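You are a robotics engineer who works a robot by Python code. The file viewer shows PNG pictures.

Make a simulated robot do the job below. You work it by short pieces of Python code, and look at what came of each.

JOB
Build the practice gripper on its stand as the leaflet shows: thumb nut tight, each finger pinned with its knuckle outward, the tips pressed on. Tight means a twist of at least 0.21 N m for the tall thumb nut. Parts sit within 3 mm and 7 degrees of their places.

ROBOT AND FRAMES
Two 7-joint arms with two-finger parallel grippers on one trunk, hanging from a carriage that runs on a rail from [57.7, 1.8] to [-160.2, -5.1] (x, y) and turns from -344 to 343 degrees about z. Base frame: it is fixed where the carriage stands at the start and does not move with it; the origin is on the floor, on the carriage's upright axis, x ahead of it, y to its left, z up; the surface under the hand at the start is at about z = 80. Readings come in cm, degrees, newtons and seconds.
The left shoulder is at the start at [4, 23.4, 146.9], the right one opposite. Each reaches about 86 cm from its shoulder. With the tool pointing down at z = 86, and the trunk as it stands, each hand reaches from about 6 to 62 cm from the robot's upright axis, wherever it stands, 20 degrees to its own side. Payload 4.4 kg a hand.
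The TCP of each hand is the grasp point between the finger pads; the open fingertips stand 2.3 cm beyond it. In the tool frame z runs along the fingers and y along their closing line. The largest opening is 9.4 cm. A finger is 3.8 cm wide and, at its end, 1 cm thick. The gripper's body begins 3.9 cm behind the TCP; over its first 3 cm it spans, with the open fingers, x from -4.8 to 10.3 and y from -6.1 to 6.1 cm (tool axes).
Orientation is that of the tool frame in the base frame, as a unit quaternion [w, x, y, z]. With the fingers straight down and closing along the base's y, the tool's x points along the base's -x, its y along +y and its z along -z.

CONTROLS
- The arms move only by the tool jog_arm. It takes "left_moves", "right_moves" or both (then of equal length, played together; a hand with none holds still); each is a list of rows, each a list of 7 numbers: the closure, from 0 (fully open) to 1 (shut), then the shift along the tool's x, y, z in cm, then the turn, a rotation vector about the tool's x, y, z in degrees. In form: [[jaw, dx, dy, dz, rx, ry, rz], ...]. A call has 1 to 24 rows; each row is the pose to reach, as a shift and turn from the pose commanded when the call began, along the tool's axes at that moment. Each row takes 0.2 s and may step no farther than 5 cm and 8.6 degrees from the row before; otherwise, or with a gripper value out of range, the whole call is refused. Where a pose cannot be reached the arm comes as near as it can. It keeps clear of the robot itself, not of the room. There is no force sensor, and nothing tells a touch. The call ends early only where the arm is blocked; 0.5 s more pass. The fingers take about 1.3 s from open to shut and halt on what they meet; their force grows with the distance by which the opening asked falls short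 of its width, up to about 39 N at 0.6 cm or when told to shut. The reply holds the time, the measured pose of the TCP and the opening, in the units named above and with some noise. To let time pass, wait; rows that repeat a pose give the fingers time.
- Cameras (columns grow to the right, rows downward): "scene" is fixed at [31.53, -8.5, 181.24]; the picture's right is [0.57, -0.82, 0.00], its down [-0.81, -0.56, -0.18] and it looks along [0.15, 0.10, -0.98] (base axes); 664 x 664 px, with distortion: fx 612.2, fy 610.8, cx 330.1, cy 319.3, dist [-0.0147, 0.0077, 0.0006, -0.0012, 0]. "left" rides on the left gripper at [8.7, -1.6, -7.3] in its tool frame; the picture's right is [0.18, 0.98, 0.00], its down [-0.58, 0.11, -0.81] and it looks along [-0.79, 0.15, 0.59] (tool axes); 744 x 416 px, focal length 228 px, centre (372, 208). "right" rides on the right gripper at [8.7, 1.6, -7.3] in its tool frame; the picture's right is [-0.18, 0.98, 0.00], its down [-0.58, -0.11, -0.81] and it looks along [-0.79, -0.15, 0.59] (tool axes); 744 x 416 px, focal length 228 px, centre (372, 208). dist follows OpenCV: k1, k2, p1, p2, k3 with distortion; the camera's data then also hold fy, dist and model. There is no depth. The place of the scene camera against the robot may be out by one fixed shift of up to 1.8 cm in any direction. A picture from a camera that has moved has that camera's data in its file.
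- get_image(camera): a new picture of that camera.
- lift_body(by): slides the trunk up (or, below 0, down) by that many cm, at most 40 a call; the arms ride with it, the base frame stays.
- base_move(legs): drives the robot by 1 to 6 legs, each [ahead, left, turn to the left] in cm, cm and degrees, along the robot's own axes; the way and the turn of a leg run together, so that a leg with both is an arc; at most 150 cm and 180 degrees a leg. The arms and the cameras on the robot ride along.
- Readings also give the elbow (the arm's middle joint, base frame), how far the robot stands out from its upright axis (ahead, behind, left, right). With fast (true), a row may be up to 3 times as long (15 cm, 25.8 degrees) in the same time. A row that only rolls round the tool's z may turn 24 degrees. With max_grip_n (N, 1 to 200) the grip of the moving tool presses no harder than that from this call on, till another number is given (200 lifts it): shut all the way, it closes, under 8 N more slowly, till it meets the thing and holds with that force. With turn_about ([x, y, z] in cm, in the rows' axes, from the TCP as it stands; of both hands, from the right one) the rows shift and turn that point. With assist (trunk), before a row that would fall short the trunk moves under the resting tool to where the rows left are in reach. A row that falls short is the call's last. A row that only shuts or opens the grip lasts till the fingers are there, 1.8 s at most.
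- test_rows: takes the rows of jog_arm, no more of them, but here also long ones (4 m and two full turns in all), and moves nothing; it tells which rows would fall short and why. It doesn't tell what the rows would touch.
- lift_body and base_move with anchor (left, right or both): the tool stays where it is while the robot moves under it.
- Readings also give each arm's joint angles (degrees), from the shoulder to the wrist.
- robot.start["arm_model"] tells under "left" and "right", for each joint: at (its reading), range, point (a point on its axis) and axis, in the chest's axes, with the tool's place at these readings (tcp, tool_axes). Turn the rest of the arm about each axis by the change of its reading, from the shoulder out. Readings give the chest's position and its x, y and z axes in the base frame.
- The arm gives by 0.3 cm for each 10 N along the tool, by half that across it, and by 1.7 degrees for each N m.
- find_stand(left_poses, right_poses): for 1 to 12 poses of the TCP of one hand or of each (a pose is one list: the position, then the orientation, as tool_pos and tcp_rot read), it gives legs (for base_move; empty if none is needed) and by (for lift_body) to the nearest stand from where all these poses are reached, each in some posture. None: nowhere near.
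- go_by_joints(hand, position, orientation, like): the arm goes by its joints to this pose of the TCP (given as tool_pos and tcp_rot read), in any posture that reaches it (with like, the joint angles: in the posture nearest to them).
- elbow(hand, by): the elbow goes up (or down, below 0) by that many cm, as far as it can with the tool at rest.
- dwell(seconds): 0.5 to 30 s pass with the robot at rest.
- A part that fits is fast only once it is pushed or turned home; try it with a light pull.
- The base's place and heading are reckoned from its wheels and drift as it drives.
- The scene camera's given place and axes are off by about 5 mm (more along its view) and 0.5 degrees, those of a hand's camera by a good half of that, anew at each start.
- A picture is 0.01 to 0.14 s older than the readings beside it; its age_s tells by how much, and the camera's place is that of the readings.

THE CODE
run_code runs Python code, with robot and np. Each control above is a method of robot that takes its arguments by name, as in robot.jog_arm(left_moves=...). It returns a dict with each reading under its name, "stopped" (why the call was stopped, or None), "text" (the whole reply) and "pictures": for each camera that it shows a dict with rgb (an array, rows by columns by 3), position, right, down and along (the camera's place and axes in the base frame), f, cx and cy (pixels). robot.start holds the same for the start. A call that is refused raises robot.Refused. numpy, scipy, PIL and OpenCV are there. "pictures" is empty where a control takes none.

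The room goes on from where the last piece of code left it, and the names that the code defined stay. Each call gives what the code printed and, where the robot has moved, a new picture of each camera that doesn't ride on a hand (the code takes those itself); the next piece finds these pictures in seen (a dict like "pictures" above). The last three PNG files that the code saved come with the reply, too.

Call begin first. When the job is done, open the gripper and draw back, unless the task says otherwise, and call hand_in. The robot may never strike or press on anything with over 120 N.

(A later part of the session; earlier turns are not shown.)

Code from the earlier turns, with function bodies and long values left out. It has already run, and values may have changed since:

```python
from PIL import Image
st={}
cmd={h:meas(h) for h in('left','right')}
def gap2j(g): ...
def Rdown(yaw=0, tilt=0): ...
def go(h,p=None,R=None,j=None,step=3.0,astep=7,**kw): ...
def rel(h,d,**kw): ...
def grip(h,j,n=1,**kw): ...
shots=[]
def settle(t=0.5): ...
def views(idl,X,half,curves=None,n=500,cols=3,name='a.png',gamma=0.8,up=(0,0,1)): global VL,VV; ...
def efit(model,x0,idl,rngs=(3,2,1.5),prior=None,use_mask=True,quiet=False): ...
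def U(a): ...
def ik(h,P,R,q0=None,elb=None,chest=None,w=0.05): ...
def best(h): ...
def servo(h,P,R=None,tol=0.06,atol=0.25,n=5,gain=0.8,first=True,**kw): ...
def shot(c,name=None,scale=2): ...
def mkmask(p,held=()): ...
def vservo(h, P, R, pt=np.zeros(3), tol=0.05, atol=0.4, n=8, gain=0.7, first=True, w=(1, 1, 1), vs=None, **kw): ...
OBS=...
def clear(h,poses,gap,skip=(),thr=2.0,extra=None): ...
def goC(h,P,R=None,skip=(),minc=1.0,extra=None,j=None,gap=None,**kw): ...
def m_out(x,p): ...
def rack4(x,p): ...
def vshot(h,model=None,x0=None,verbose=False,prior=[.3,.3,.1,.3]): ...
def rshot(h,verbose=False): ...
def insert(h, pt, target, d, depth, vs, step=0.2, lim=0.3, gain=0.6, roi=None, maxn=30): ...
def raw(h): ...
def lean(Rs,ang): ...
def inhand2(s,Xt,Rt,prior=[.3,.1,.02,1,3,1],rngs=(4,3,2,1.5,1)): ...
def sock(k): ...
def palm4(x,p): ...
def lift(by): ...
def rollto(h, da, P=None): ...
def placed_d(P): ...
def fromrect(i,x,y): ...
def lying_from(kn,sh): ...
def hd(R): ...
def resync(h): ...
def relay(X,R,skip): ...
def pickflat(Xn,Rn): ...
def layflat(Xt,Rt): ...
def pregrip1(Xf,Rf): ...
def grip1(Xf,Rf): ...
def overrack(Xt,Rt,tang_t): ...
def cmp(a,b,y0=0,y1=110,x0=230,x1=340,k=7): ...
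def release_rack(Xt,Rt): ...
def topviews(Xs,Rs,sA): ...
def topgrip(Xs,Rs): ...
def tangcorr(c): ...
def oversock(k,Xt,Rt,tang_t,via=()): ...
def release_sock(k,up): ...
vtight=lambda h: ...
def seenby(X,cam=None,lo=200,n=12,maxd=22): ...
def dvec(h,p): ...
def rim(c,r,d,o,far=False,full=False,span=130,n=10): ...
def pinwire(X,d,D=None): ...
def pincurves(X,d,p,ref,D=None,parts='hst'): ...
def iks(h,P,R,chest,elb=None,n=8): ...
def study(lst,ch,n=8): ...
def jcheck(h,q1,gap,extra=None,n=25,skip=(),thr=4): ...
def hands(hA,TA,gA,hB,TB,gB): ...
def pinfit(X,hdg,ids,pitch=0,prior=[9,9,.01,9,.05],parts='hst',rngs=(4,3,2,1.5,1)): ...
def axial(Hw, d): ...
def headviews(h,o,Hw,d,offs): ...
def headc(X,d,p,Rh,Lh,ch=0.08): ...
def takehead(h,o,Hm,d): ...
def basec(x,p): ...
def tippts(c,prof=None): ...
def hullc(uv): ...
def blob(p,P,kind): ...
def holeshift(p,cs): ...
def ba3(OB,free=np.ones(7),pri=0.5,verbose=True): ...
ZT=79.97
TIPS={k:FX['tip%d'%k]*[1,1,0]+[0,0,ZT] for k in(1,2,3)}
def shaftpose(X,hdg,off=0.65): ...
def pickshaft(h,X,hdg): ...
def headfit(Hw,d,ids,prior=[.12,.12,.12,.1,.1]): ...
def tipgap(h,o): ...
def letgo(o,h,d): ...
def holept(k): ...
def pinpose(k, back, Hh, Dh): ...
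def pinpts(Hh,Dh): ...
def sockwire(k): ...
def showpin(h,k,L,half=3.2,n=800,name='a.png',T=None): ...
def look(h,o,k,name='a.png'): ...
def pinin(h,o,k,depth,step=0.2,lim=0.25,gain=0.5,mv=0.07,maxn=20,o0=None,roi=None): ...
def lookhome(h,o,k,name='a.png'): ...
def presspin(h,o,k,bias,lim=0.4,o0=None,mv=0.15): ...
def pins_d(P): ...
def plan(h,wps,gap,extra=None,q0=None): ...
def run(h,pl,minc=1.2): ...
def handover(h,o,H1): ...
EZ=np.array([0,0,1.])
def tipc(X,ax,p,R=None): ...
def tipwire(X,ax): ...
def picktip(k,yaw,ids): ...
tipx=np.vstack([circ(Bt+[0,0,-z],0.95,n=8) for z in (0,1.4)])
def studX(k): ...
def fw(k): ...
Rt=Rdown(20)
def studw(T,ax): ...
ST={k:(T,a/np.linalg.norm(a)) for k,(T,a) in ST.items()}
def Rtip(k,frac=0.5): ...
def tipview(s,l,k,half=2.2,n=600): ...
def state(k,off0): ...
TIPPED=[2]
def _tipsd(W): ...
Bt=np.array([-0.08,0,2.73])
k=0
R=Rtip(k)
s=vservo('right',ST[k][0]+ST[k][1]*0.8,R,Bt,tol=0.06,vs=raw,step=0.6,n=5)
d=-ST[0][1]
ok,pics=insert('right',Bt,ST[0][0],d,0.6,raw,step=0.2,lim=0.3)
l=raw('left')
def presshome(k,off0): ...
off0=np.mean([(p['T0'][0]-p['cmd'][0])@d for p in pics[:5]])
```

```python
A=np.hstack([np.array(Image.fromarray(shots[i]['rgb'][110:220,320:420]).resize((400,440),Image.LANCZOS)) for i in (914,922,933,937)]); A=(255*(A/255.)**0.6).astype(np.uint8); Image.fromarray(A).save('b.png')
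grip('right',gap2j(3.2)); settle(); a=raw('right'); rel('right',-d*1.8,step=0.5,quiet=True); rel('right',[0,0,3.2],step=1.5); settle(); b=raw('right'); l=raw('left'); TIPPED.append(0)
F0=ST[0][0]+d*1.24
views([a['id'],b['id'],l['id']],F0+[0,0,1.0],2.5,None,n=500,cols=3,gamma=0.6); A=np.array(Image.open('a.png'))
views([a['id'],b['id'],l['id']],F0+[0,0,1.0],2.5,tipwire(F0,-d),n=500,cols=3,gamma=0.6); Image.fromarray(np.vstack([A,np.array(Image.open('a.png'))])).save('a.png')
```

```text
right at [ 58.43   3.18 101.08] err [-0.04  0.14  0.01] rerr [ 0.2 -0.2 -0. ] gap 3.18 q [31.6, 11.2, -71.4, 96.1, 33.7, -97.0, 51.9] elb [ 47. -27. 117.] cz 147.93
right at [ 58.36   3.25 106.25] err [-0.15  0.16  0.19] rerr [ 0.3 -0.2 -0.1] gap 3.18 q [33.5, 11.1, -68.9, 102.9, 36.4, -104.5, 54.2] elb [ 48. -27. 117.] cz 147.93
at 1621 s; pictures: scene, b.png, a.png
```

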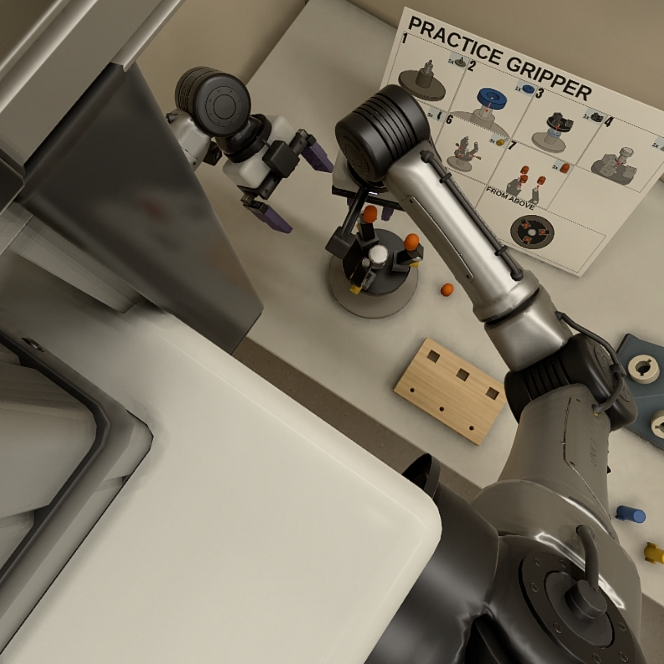

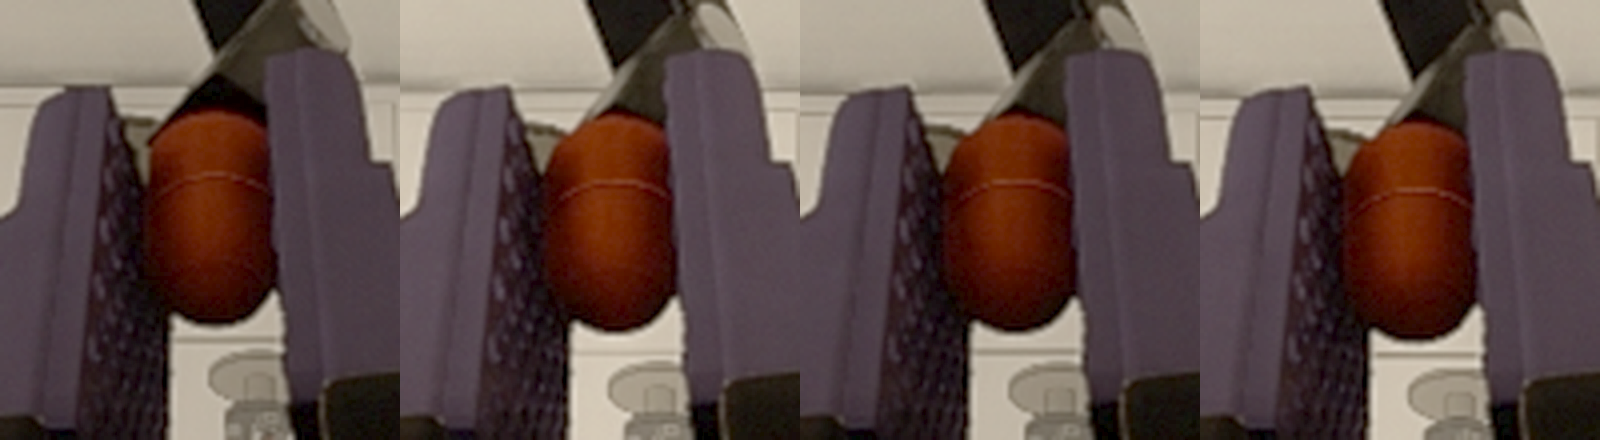

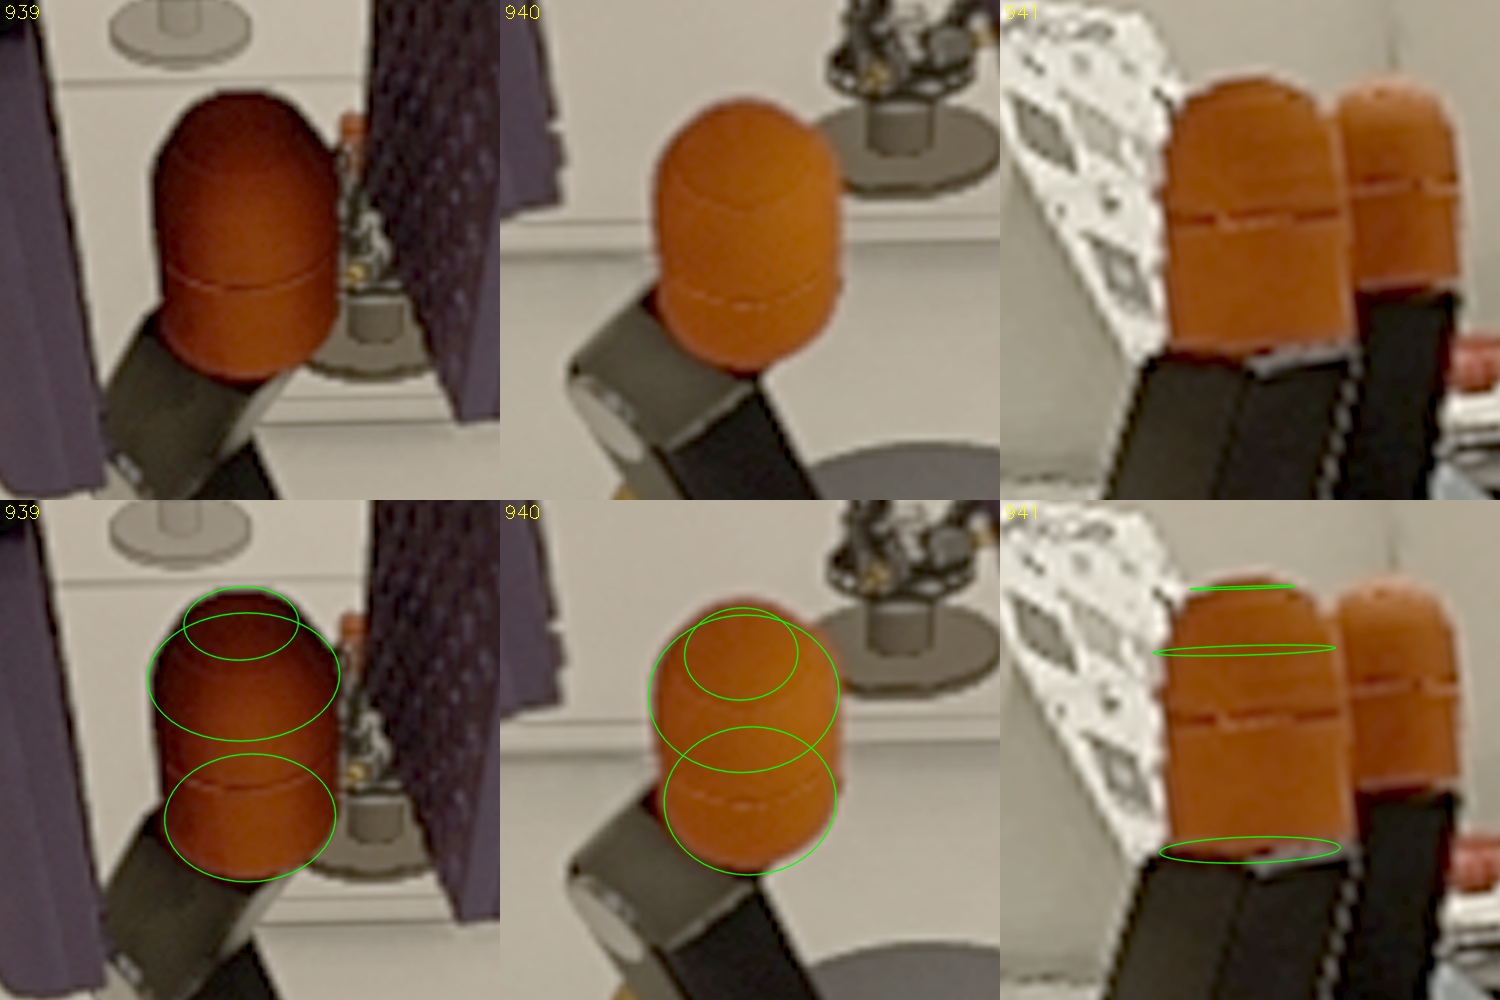

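```python
X3=np.r_[TIPS[3][:2],ZT]
for yaw in (-30,-10,0,20,35,50,65,80):
    ps=[(X3+[0,0,z],Rdown(yaw)) for z in np.arange(2.7,26,0.7)]
    print(yaw,clear('right',ps,3.2,skip=('table','tip3'),thr=3.2), ik('right',X3+[0,0,2.7],Rdown(yaw),st['right_joint angles'])[:2])
```

```text
-30 {('cam', 'stand'): 0.1, ('body', 'placed'): 0.97, ('wrist', 'placed'): 1.13, ('cam', 'placed'): 1.24, ('body', 'pins'): 1.45, ('fing', 'stand'): 1.72, ('cam', 'tops'): 1.77, ('fing', 'placed'): 2.12, ('cam', 'pins'): 2.34, ('body', 'stand'): 2.37, ('wrist', 'tops'): 2.42, ('fing', 'pins'): 2.66, ('body', 'tops'): 2.84} (array([ 18.5,  17.3, -57.3,  69.4,  26.9, -67.7,  74.6]), 0.0)
-10 {('body', 'placed'): 0.47, ('body', 'pins'): 0.52, ('wrist', 'placed'): 1.19, ('fing', 'stand'): 1.42, ('body', 'stand'): 1.62, ('fing', 'placed'): 1.84, ('body', 'tops'): 1.96, ('cam', 'placed'): 2.09, ('cam', 'stand'): 2.14, ('wrist', 'tops'): 2.2, ('fing', 'pins'): 2.44} (array([ 21.2,  18.7, -62.9,  69.4,  30.1, -66.1,  57.9]), 0.0)
0 {('body', 'placed'): 0.43, ('body', 'pins'): 0.96, ('wrist', 'placed'): 1.13, ('fing', 'stand'): 1.49, ('body', 'stand'): 1.69, ('fing', 'placed'): 1.83, ('body', 'tops'): 2.2, ('cam', 'placed'): 2.24, ('wrist', 'tops'): 2.42, ('fing', 'pins'): 2.68} (array([ 22.6,  19.4, -65.6,  69.4,  31.6, -65.2,  49.4]), 0.0)
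20 {('body', 'placed'): 0.96, ('wrist', 'placed'): 1.19, ('body', 'pins'): 1.23, ('fing', 'stand'): 1.96, ('fing', 'placed'): 2.03, ('wrist', 'tops'): 2.2, ('body', 'stand'): 2.34, ('body', 'tops'): 2.73, ('fing', 'pins'): 2.99, ('cam', 'placed'): 3.16} (array([ 25.3,  20.4, -70.9,  69.4,  34.4, -63.5,  32.3]), 0.0)
35 {('body', 'placed'): 0.84, ('body', 'pins'): 0.95, ('wrist', 'placed'): 1.15, ('fing', 'stand'): 1.73, ('body', 'stand'): 2.06, ('fing', 'placed'): 2.13, ('body', 'tops'): 2.43, ('wrist', 'tops'): 2.66, ('fing', 'pins'): 2.67} (array([ 27.2,  20.9, -74.7,  69.4,  36.4, -62.2,  19.3]), 0.0)
50 {('body', 'placed'): 0.51, ('body', 'pins'): 0.68, ('wrist', 'placed'): 1.19, ('fing', 'stand'): 1.52, ('body', 'stand'): 1.71, ('fing', 'placed'): 1.93, ('body', 'tops'): 2.07, ('wrist', 'tops'): 2.2, ('fing', 'pins'): 2.52} (array([ 29.2,  21.4, -78.4,  69.4,  38.3, -60.9,   6.3]), 0.0)
65 {('body', 'placed'): 1.12, ('wrist', 'placed'): 1.15, ('fing', 'stand'): 1.63, ('body', 'pins'): 1.71, ('fing', 'placed'): 1.91, ('body', 'stand'): 2.02, ('wrist', 'tops'): 2.66, ('body', 'tops'): 2.69, ('fing', 'pins'): 2.86} (array([ 31.1,  21.7, -82. ,  69.4,  40.1, -59.6,  -6.9]), 0.0)
80 {('body', 'placed'): 1.04, ('wrist', 'placed'): 1.19, ('body', 'pins'): 1.2, ('fing', 'stand'): 2.06, ('fing', 'placed'): 2.07, ('wrist', 'tops'): 2.2, ('body', 'stand'): 2.38, ('body', 'tops'): 2.71} (array([ 33.1,  21.9, -85.6,  69.4,  41.9, -58.3, -20.1]), 0.0)
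at 1621 s; pictures: none, as the robot has not moved
```

```python
goC('right',[58.5,2,107.5],Rt); goC('right',[59,-15,107.5],Rt); goC('right',[59.5,-15,90],Rt); settle(); i1=raw('right')['id']
goC('right',[61.5,-13.2,87],Rt); settle(); i2=raw('right')['id']
views([i1,i2],X3+[0,0,1.3],3,tipwire(X3,EZ),n=600,gamma=0.6); s=shot('right','r'); l=shot('left','l')
```

```text
right at [ 58.43   2.14 107.74] err [-0.07  0.14  0.24] rerr [ 0.4 -0.1  0.1] gap 3.18 q [33.6, 13.1, -67.5, 106.6, 37.3, -105.1, 54.2] elb [ 48. -28. 117.] cz 147.93
right at [ 58.82 -14.77 107.73] err [-0.18  0.23  0.23] rerr [ 0.4 -0.1  0.2] gap 3.18 q [29.5, 37.9, -60.2, 119.1, 44.5, -97.8, 45.0] elb [ 43. -44. 122.] cz 147.91
right at [ 59.4  -14.74  89.9 ] err [-0.1   0.26 -0.1 ] rerr [ 0.3 -0.   0.2] gap 3.18 q [22.7, 30.4, -66.3, 90.5, 34.4, -74.4, 35.4] elb [ 40. -39. 117.] cz 147.92
clearance {('fing', 'tip3'): 1.85}
right at [ 61.49 -12.87  86.97] err [-0.01  0.33 -0.03] rerr [ 0.4 -0.1  0.2] gap 3.18 q [24.2, 24.8, -66.7, 80.2, 34.1, -70.6, 32.5] elb [ 42. -36. 116.] cz 147.92
shot 944 right
shot 945 left
at 1627 s; pictures: scene, a.png, r.png, l.png
```

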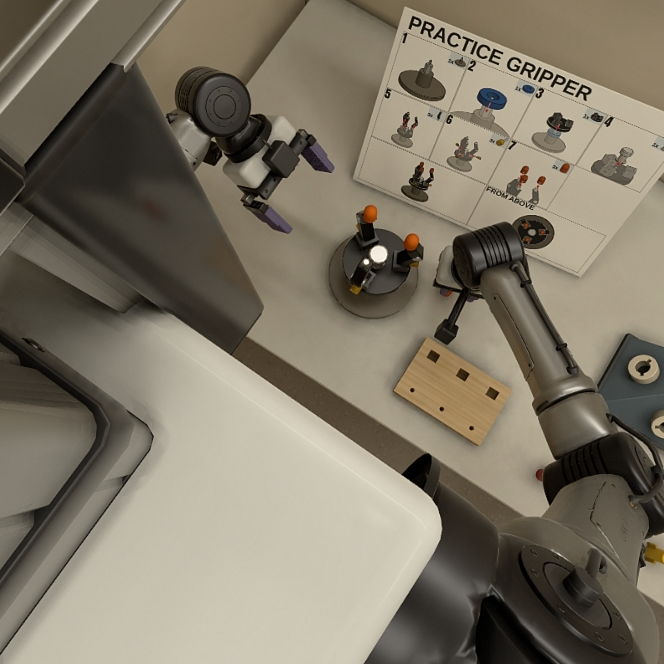

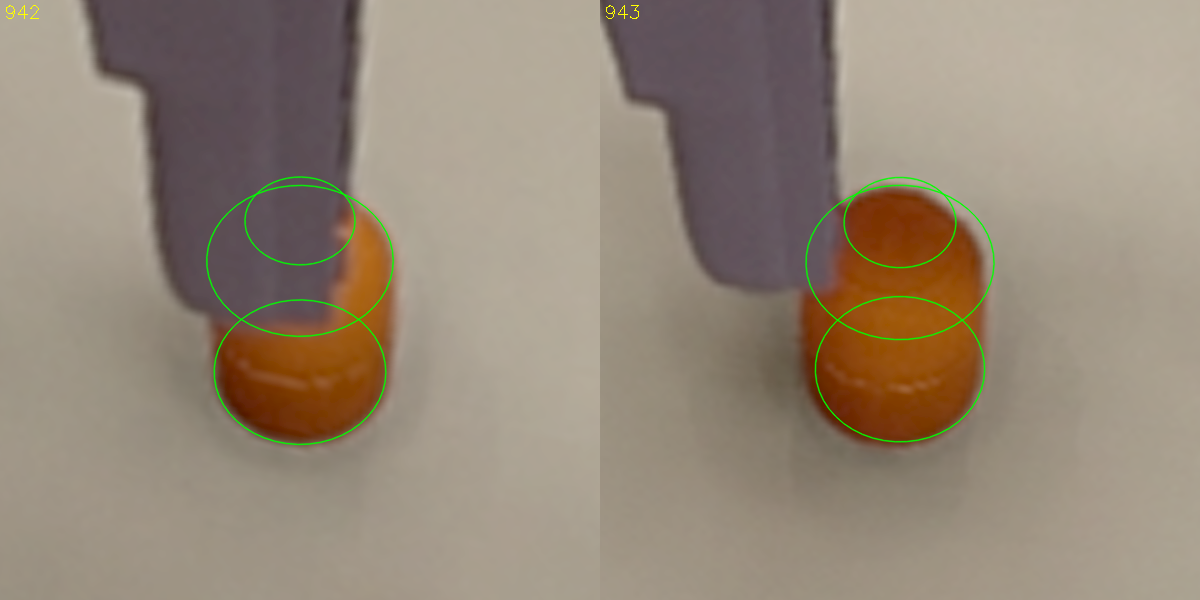

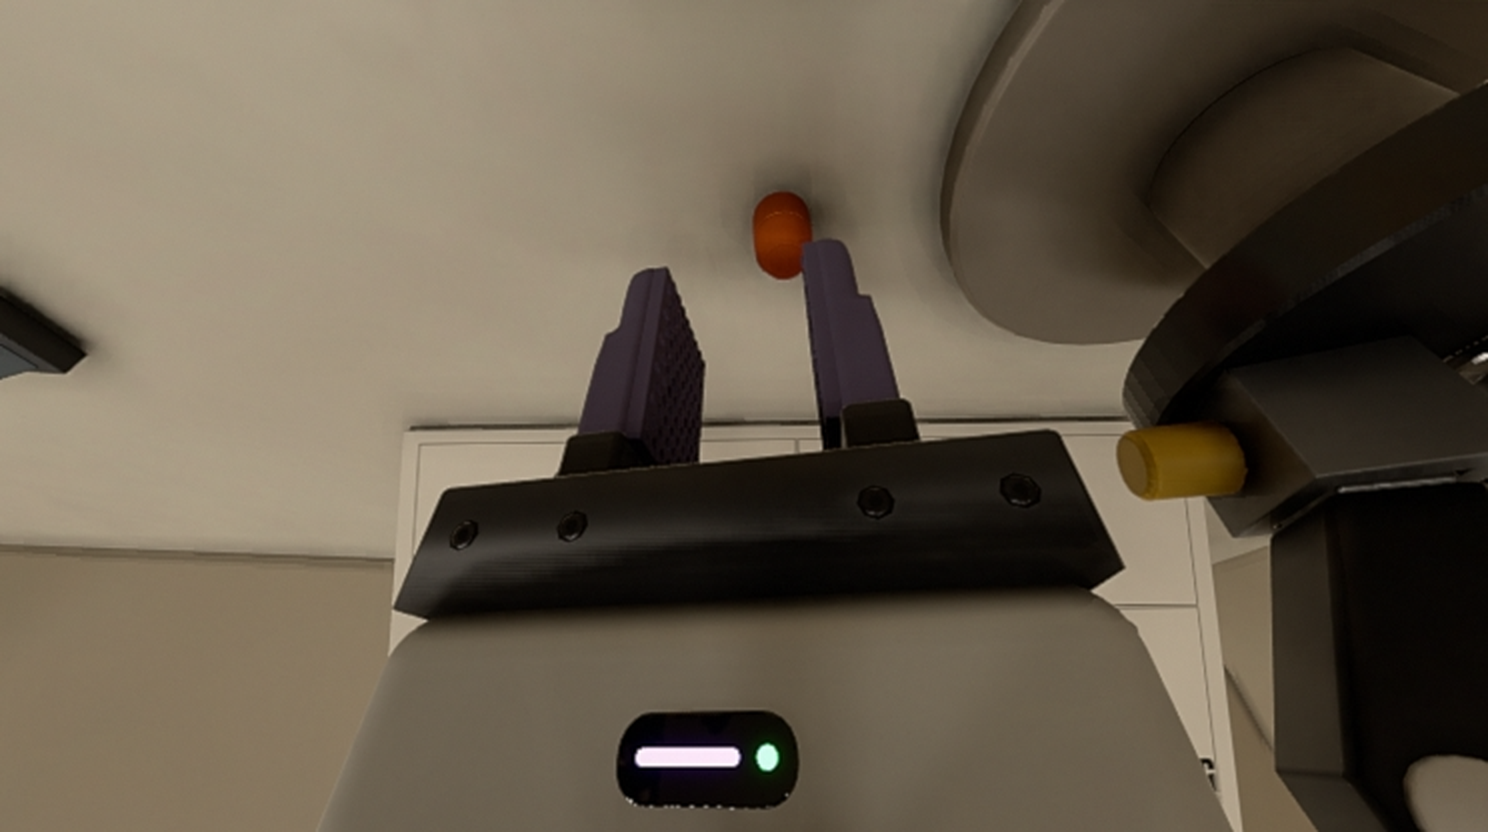

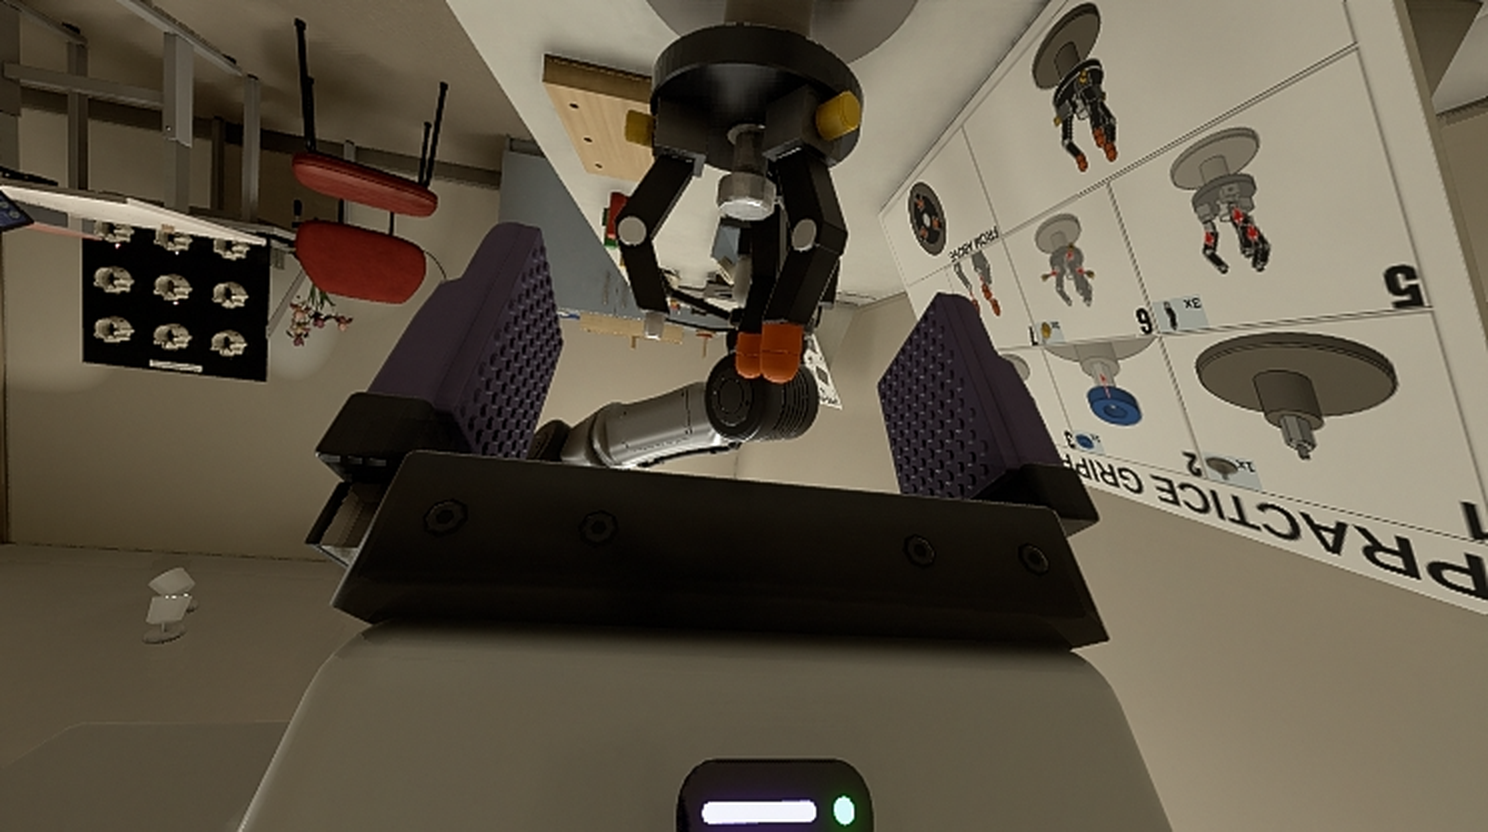

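```python
x=efit(lambda x,p:tipc(np.r_[x[:2],ZT],EZ,p)[:3],X3[:2],[i2],rngs=(3,2,1.5,1)); X3=np.r_[x,ZT]
rel('right',[-0.1,0.5,-0.6],step=0.5,quiet=True); settle(); p,_=best('right'); go('right',cmd['right'][0]+(X3+[0,0,5.6]-p),step=0.5); settle()
s=mkmask(shot('right','r')); i3=s['id']; print(clear('right',[s['T']],3.2,thr=3))
```

```text
fit [ 61.159 -11.705] n 29 med 0.17
right at [ 61.08 -11.66  85.6 ] err [-0.09  0.32 -0.03] rerr [ 0.4 -0.1  0.1] gap 3.18 q [23.7, 22.6, -67.1, 77.3, 33.0, -69.2, 32.7] elb [ 42. -34. 116.] cz 147.92
shot 946 right
{('fing', 'tip3'): 0.66, ('body', 'placed'): 0.87, ('body', 'pins'): 1.14, ('wrist', 'tops'): 2.18, ('body', 'stand'): 2.25, ('wrist', 'placed'): 2.62, ('fing', 'stand'): 2.84}
at 1629 s; pictures: scene, r.png
```

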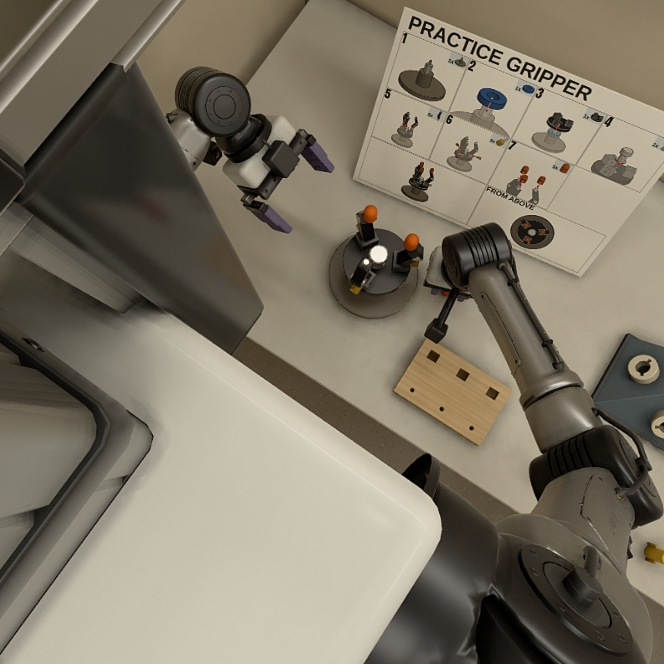

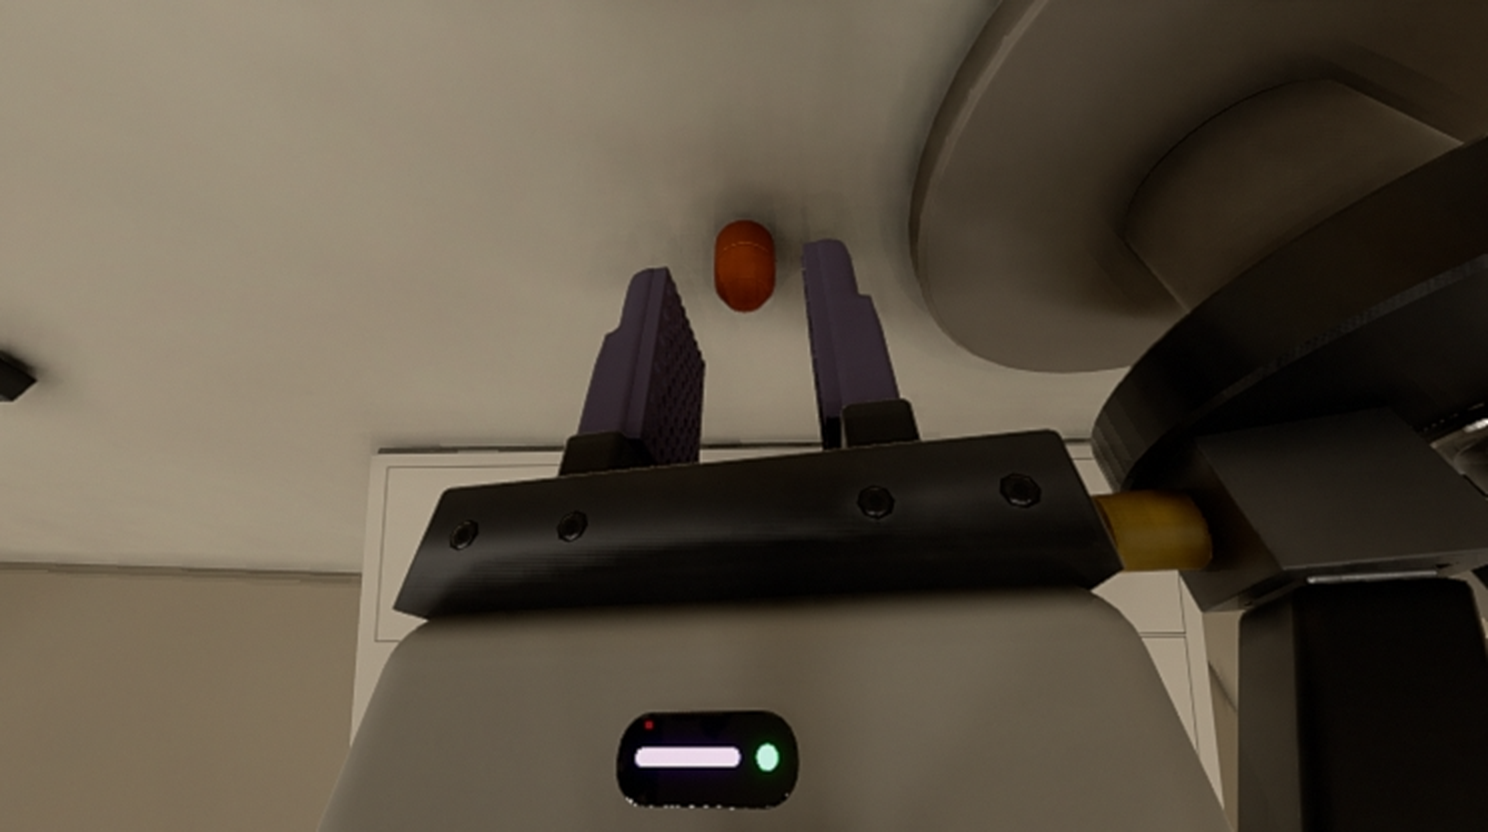

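```python
x=efit(lambda x,p:tipc(np.r_[x[:2],ZT],EZ,p)[:3],X3[:2],[i2,i3],rngs=(3,2,1.5,1)); X3=np.r_[x,ZT]; Pg=X3+[0,0,2.7]
p,_=best('right'); go('right',cmd['right'][0]+(Pg+[0,0,1.4]-p),step=0.5,quiet=True); settle()
p,_=best('right'); go('right',cmd['right'][0]+(Pg+[0,0,.15]-p),step=0.5,quiet=True); servo('right',Pg,Rt,tol=0.08,n=3,first=False); a=raw('right')
grip('right',1.0,max_grip_n=6); settle(); grip('right',1.0,n=2,max_grip_n=25); settle(); b=raw('right'); P,R=b['T']
Bt3=R.T@(X3-P); print(Bt3.round(2),st['right_finger_gap']); assert 1.6<st['right_finger_gap']<1.95
rel('right',[0,0,1],step=0.5,quiet=True); rel('right',[0.5,-3,1],step=1); settle(); c3=raw('right'); del OBS['tip3']; P,R=c3['T']
Bt=np.array([-0.06,0,2.70])
views([c3['id']],P+R@Bt+[0,0,1.3],2.5,tipwire(P+R@Bt,-R[:,2]),n=600,gamma=0.55)
```

```text
fit [ 61.175 -11.714] n 62 med 0.24
right servo 3 at [ 61.05 -11.74  82.61] res [0.13 0.03 0.06] [-0.1 -0.4 -0.1] gap 3.18 q [23.3, 19.7, -67.3, 69.6, 32.8, -65.0, 30.2] elb [ 42. -33. 115.]
right at [ 61.15 -11.7   82.6 ] err [-0.04  0.39 -0.02] rerr [0.4 0.2 0.2] gap 1.86 q [23.4, 19.6, -67.3, 69.4, 32.8, -64.9, 30.1] elb [ 42. -32. 115.] cz 147.92
right at [ 61.14 -11.65  82.63] err [-0.05  0.44  0.01] rerr [0.4 0.1 0.2] gap 1.8 q [23.4, 19.6, -67.3, 69.5, 32.8, -64.9, 30.1] elb [ 42. -32. 115.] cz 147.92
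[-0.03 -0.07  2.67] 1.8
right at [ 61.66 -14.76  84.64] err [-0.03  0.33  0.03] rerr [0.4 0.1 0.2] gap 1.8 q [24.0, 24.8, -67.0, 75.2, 35.2, -66.6, 29.7] elb [ 41. -36. 116.] cz 147.94
at 1642 s; pictures: scene, a.png
```

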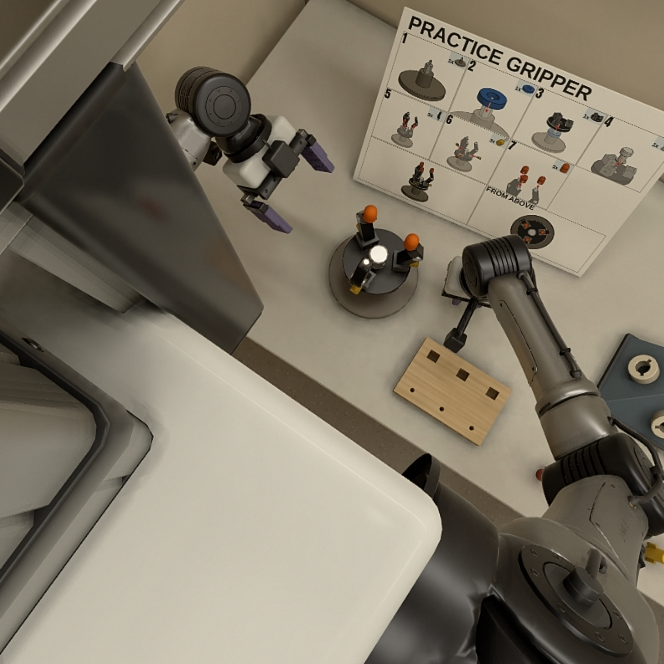

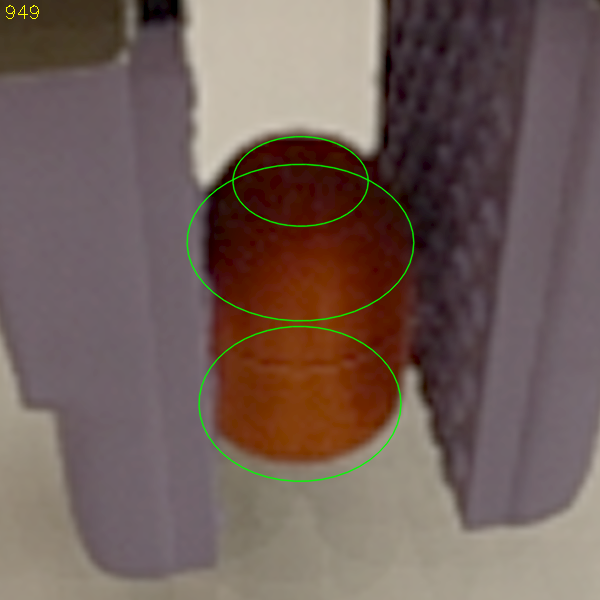

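```python
Bt=np.array([-0.14,0,2.56]); k=1; R=Rtip(k)
goC('right',[60,-15.5,92],Rt,extra=tipx); goC('right',[57,-14,107.5],Rt,extra=tipx); goC('right',[51,-6,107.5],Rt,extra=tipx); goC('right',ST[k][0]+[0,0,3.5]-R@Bt,R,extra=tipx)
servo('right',ST[k][0]+[0,0,2]-R@Bt,R,tol=0.1,n=1,step=1)
s=vservo('right',ST[k][0]+ST[k][1]*0.8,R,Bt,tol=0.06,vs=raw,step=0.6,n=5); l=raw('left'); tipview(s,l,k)
print(clear('right',[(ST[k][0]-[0,0,1.5]-R@Bt,R)],3.2,thr=3))
```

```text
right at [ 59.9  -15.18  91.9 ] err [-0.1   0.32 -0.1 ] rerr [ 0.4 -0.1  0.1] gap 1.8 q [23.3, 31.9, -65.1, 93.8, 35.4, -76.9, 35.5] elb [ 41. -40. 118.] cz 147.94
right at [ 56.81 -13.75 107.37] err [-0.19  0.25 -0.13] rerr [0.3 0.  0.2] gap 1.8 q [27.5, 37.0, -61.1, 121.3, 42.2, -98.9, 47.2] elb [ 42. -43. 120.] cz 147.96
right at [ 50.95  -5.88 107.58] err [-0.05  0.12  0.08] rerr [ 0.3 -0.1  0.2] gap 1.8 q [25.4, 26.5, -68.0, 124.6, 34.9, -106.1, 57.5] elb [ 43. -37. 117.] cz 147.9
right at [ 52.34   0.02 106.08] err [0.03 0.24 0.05] rerr [0.3 0.1 0.1] gap 1.8 q [26.9, 17.4, -70.4, 115.6, 31.5, -105.6, 57.9] elb [ 44. -31. 116.] cz 147.9
right servo 1 at [ 52.17  -0.07 104.65] res [ 0.14 -0.15 -0.12] [-0.   0.1 -0.2] gap 1.8 q [26.2, 17.8, -71.3, 114.2, 30.1, -103.7, 57.3] elb [ 43. -31. 115.]
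right vservo 2 shot 952 res [ 0.04 -0.01  0.04] [ 0.1  0.2 -0.1] corr [0. 0. 0. 0.] q [26.1, 18.3, -72.4, 112.5, 29.6, -101.4, 57.2] elb [ 43. -32. 116.]
{('fing', 'placed'): 0.23, ('fing', 'tops'): 1.0, ('body', 'tops'): 2.98}
at 1653 s; pictures: scene, a.png
```

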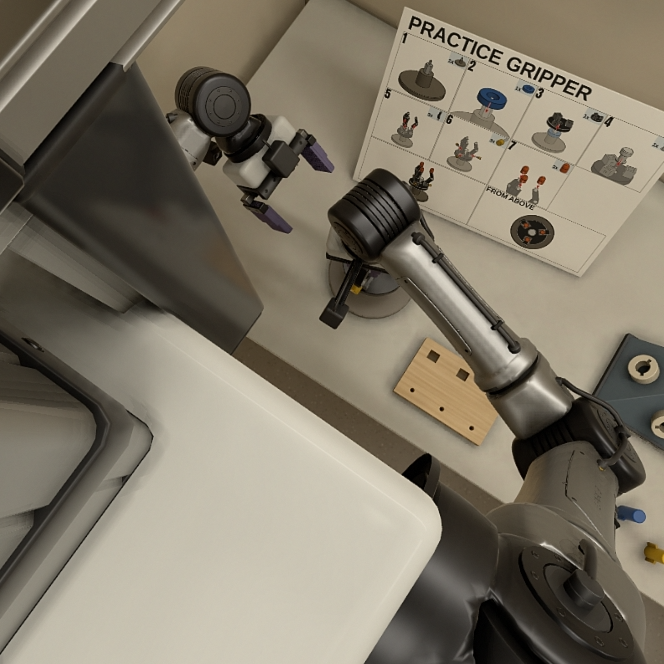

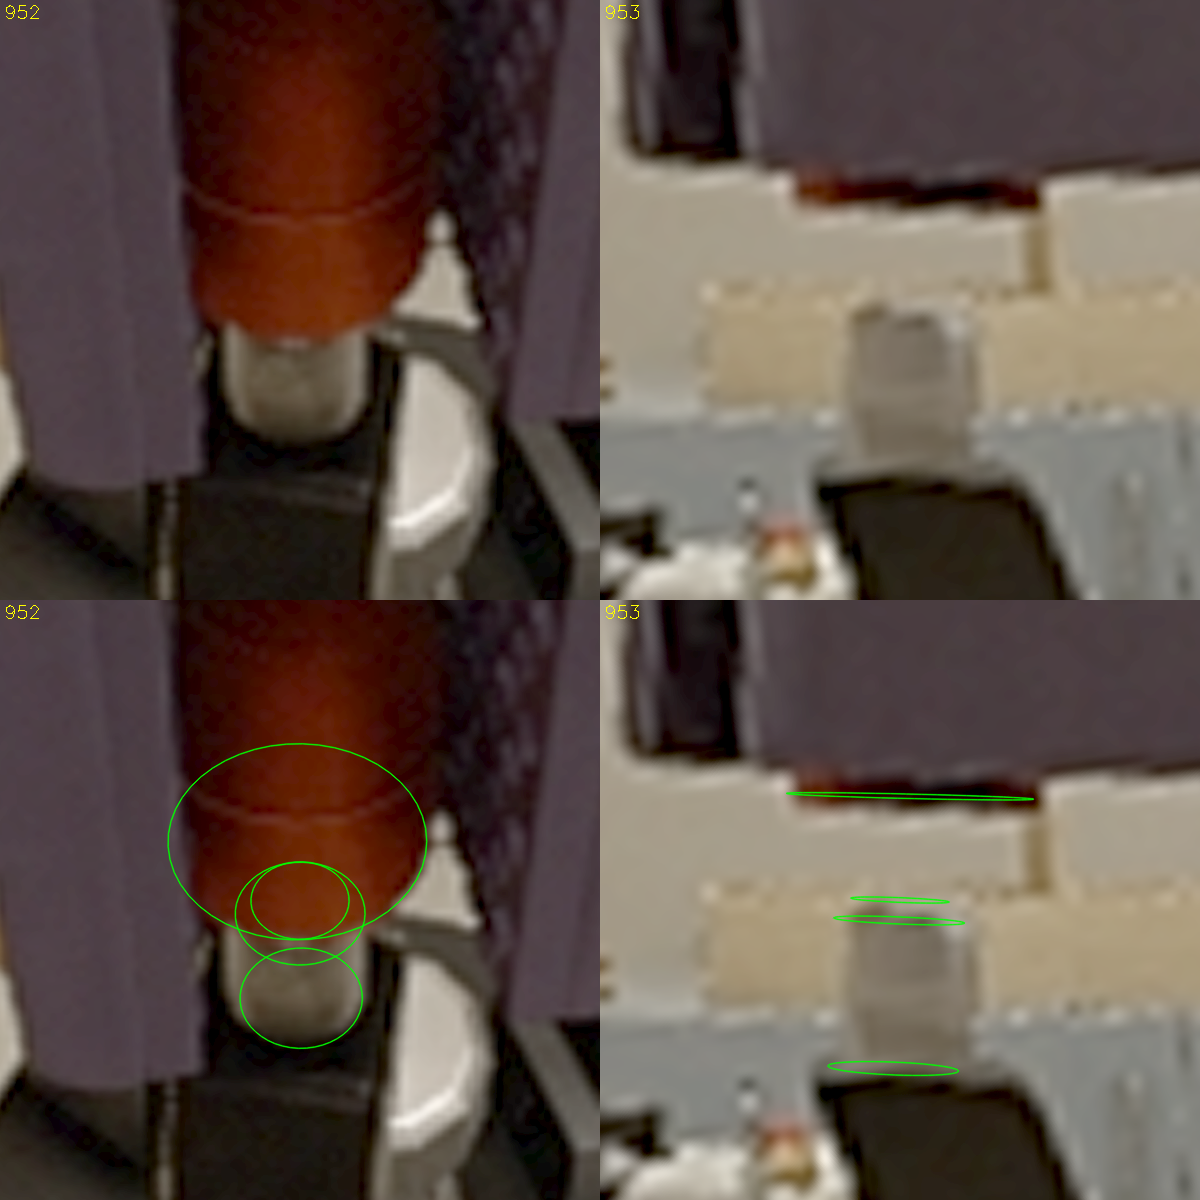

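```python
grip('right',1.0,n=2,max_grip_n=33); settle(); d=-ST[1][1]
ok,pics=insert('right',Bt,ST[1][0],d,0.6,raw,step=0.2,lim=0.3); l=raw('left'); tipview(pics[-1],l,1); print(ok,st['right_finger_gap'])
```

```text
right at [ 52.23  -0.19 103.29] err [-0.04  0.23  0.01] rerr [ 0.2 -0.1  0.2] gap 1.79 q [26.1, 18.3, -72.4, 112.5, 29.6, -101.3, 57.2] elb [ 43. -32. 116.] cz 147.84
955 depth -0.61 side [-0.06  0.01 -0.  ] lag 0.05 corr [0. 0. 0. 0.] 
956 depth -0.45 side [-0.01  0.08 -0.  ] lag 0.08 corr [0. 0. 0. 0.] 
957 depth -0.26 side [ 0.02 -0.07  0.  ] lag 0.09 corr [0. 0. 0. 0.] 
958 depth -0.04 side [-0.04 -0.02 -0.  ] lag 0.08 corr [0. 0. 0. 0.] 
959 depth 0.14 side [0.   0.06 0.  ] lag 0.1 corr [0. 0. 0. 0.] 
960 depth 0.28 side [ 0.09 -0.04  0.  ] lag 0.16 corr [0. 0. 0. 0.] 
961 depth 0.51 side [-0.05 -0.   -0.  ] lag 0.13 corr [0. 0. 0. 0.] 
962 depth 0.48 side [-0.    0.03 -0.  ] lag 0.24 corr [0. 0. 0. 0.] 
963 depth 0.58 side [ 0.08 -0.03  0.  ] lag 0.27 corr [0. 0. 0. 0.] 
True 1.79
at 1664 s; pictures: scene, a.png
```

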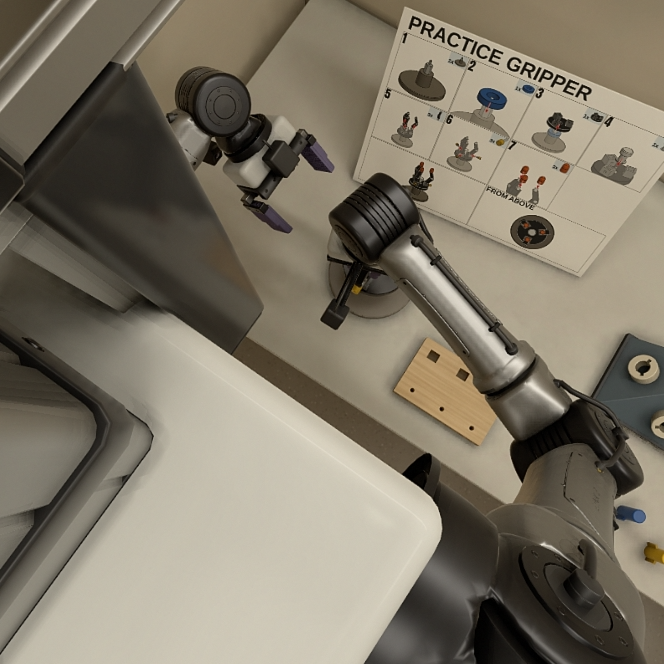

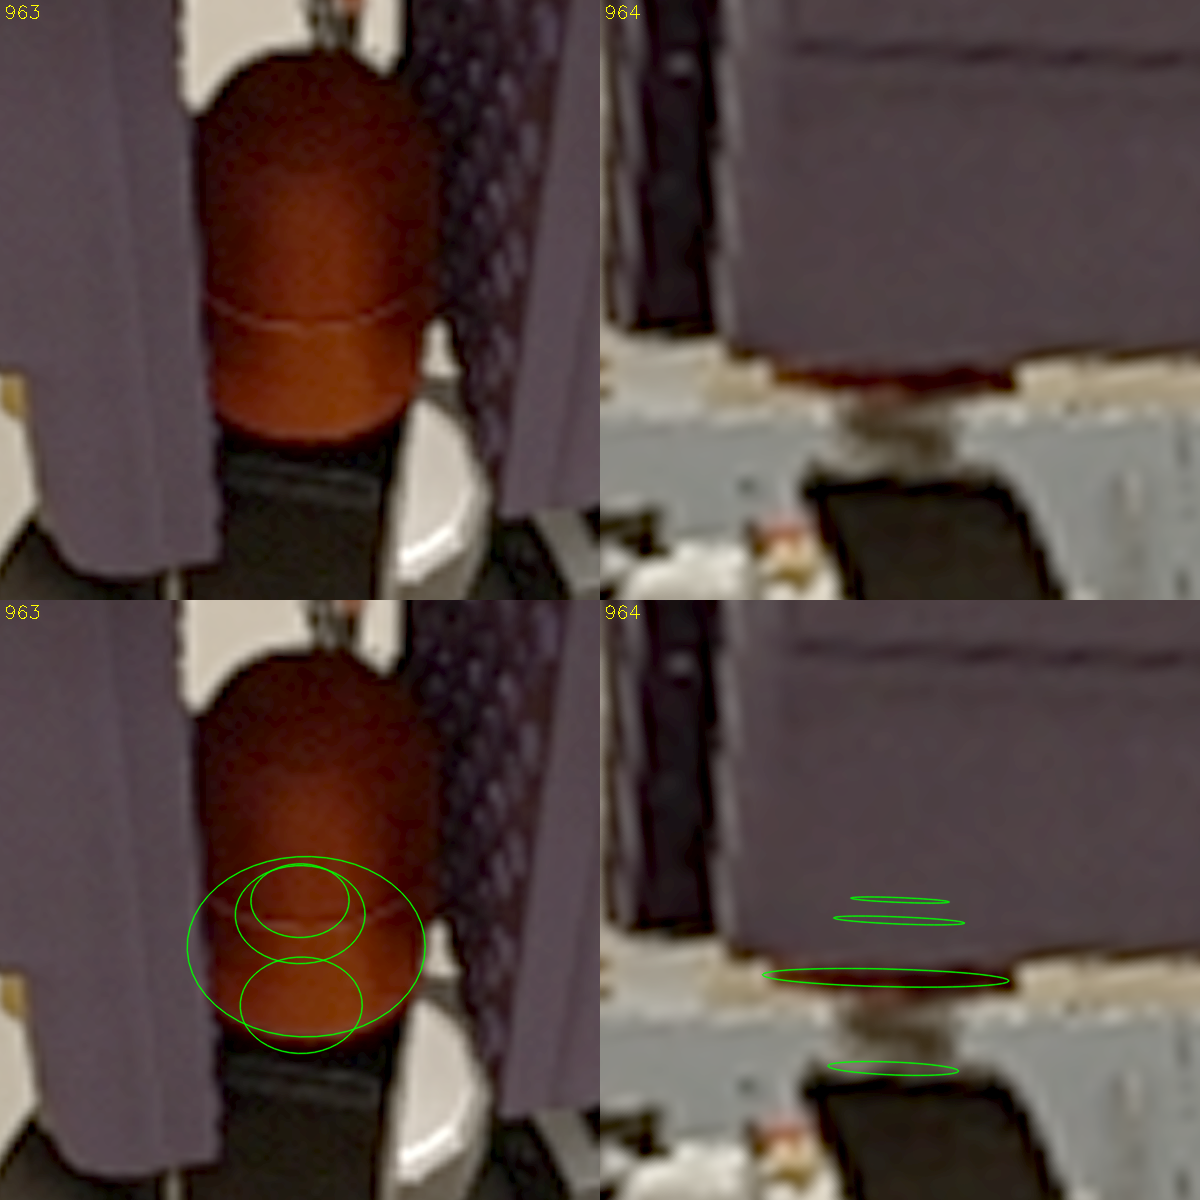

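```python
off0=np.mean([(p['T0'][0]-p['cmd'][0])@d for p in pics[:5]]); presshome(1,off0)
```

```text
965 depth 0.58 side [ 0.08 -0.03  0.  ] lag 0.21
966 depth 0.7 side [0.09 0.01 0.  ] lag 0.3
967 depth 0.97 side [ 0.1  -0.01  0.  ] lag 0.25
968 depth 1.16 side [0.08 0.02 0.  ] lag 0.28
969 depth 1.2 side [0.11 0.02 0.  ] lag 0.46
970 depth 1.17 side [0.16 0.08 0.01] lag 0.71
pull
972 depth 1.14 side [0.12 0.02 0.  ] lag 0.03
973 depth 1.01 side [ 0.03 -0.05  0.  ] lag 0.05
974 depth 1.05 side [ 0.06 -0.08  0.  ] lag -0.1
975 depth 0.99 side [0.03 0.04 0.  ] lag -0.14
press again
977 depth 0.99 side [0.03 0.04 0.  ] lag -0.14
978 depth 1.09 side [-0.11  0.01 -0.  ] lag -0.02
979 depth 1.13 side [0.04 0.04 0.  ] lag 0.16
980 depth 1.18 side [0.07 0.04 0.  ] lag 0.32
981 depth 1.16 side [0.13 0.16 0.01] lag 0.56
982 depth 1.16 side [0.24 0.19 0.01] lag 0.78
984 depth 1.09 side [-0.02  0.12 -0.  ] lag 0.12
at 1679 s; pictures: scene, a.png
```

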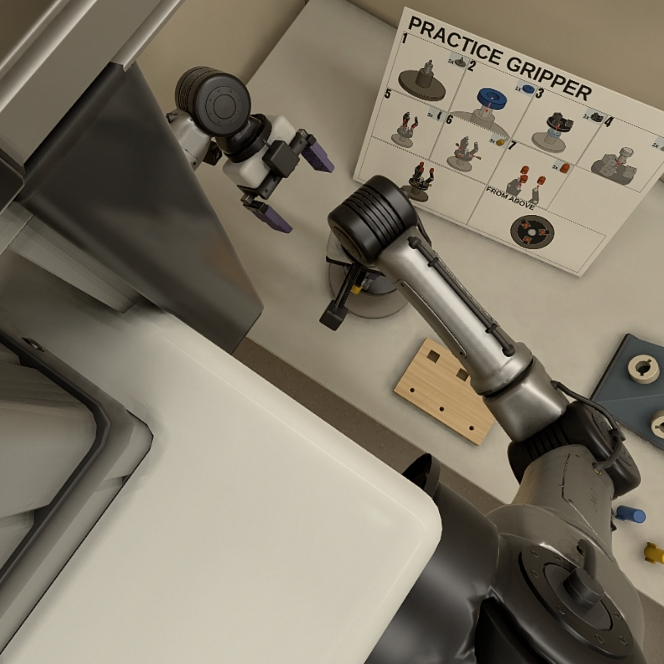

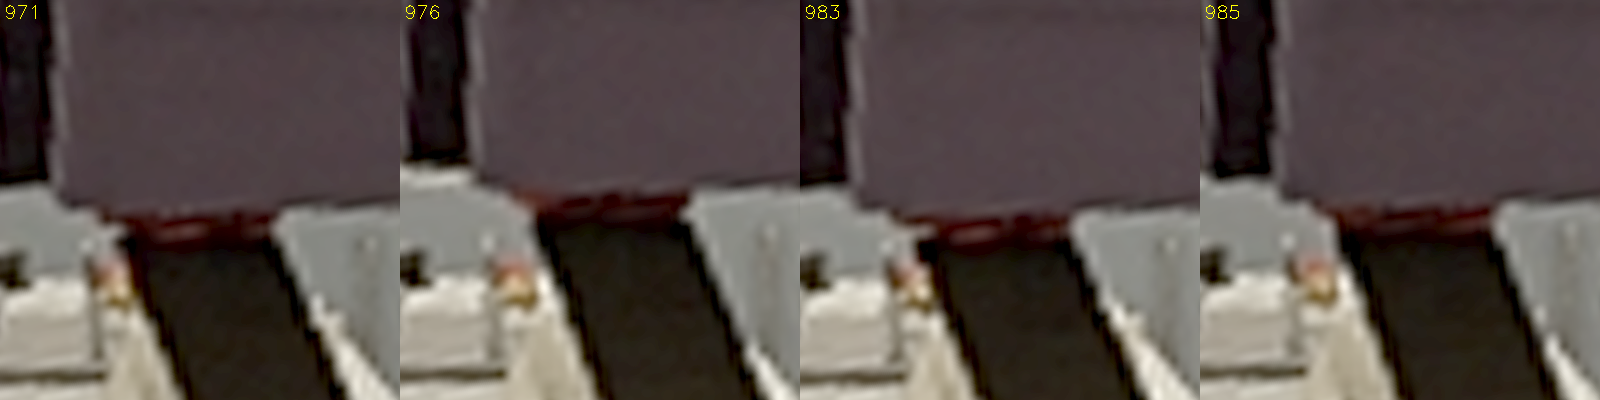

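```python
grip('right',gap2j(3.2)); settle(); a=raw('right'); rel('right',-d*1.8,step=0.5,quiet=True); rel('right',[0,0,3.5],step=1.5); settle(); b=raw('right'); l=raw('left'); TIPPED.append(1)
F1=ST[1][0]+d*1.24
views([a['id'],b['id'],l['id']],F1+[0,0,1.0],2.5,None,n=500,cols=3,gamma=0.6); Image.open('a.png').save('b.png')
views([l['id']],[56.4,0,94.5],8.5,None,n=1100,gamma=0.6)
```

```text
right at [ 52.32  -0.08 101.43] err [-0.09  0.36  0.17] rerr [ 0.3 -0.3  0.2] gap 3.17 q [25.1, 18.1, -72.8, 109.8, 28.2, -98.6, 56.1] elb [ 43. -31. 115.] cz 147.84
right at [ 52.21  -0.23 106.69] err [-0.13  0.21  0.14] rerr [ 0.2 -0.2  0.1] gap 3.17 q [27.6, 17.8, -70.9, 116.9, 31.9, -106.6, 58.9] elb [ 44. -31. 116.] cz 147.92
at 1683 s; pictures: scene, b.png, a.png
```

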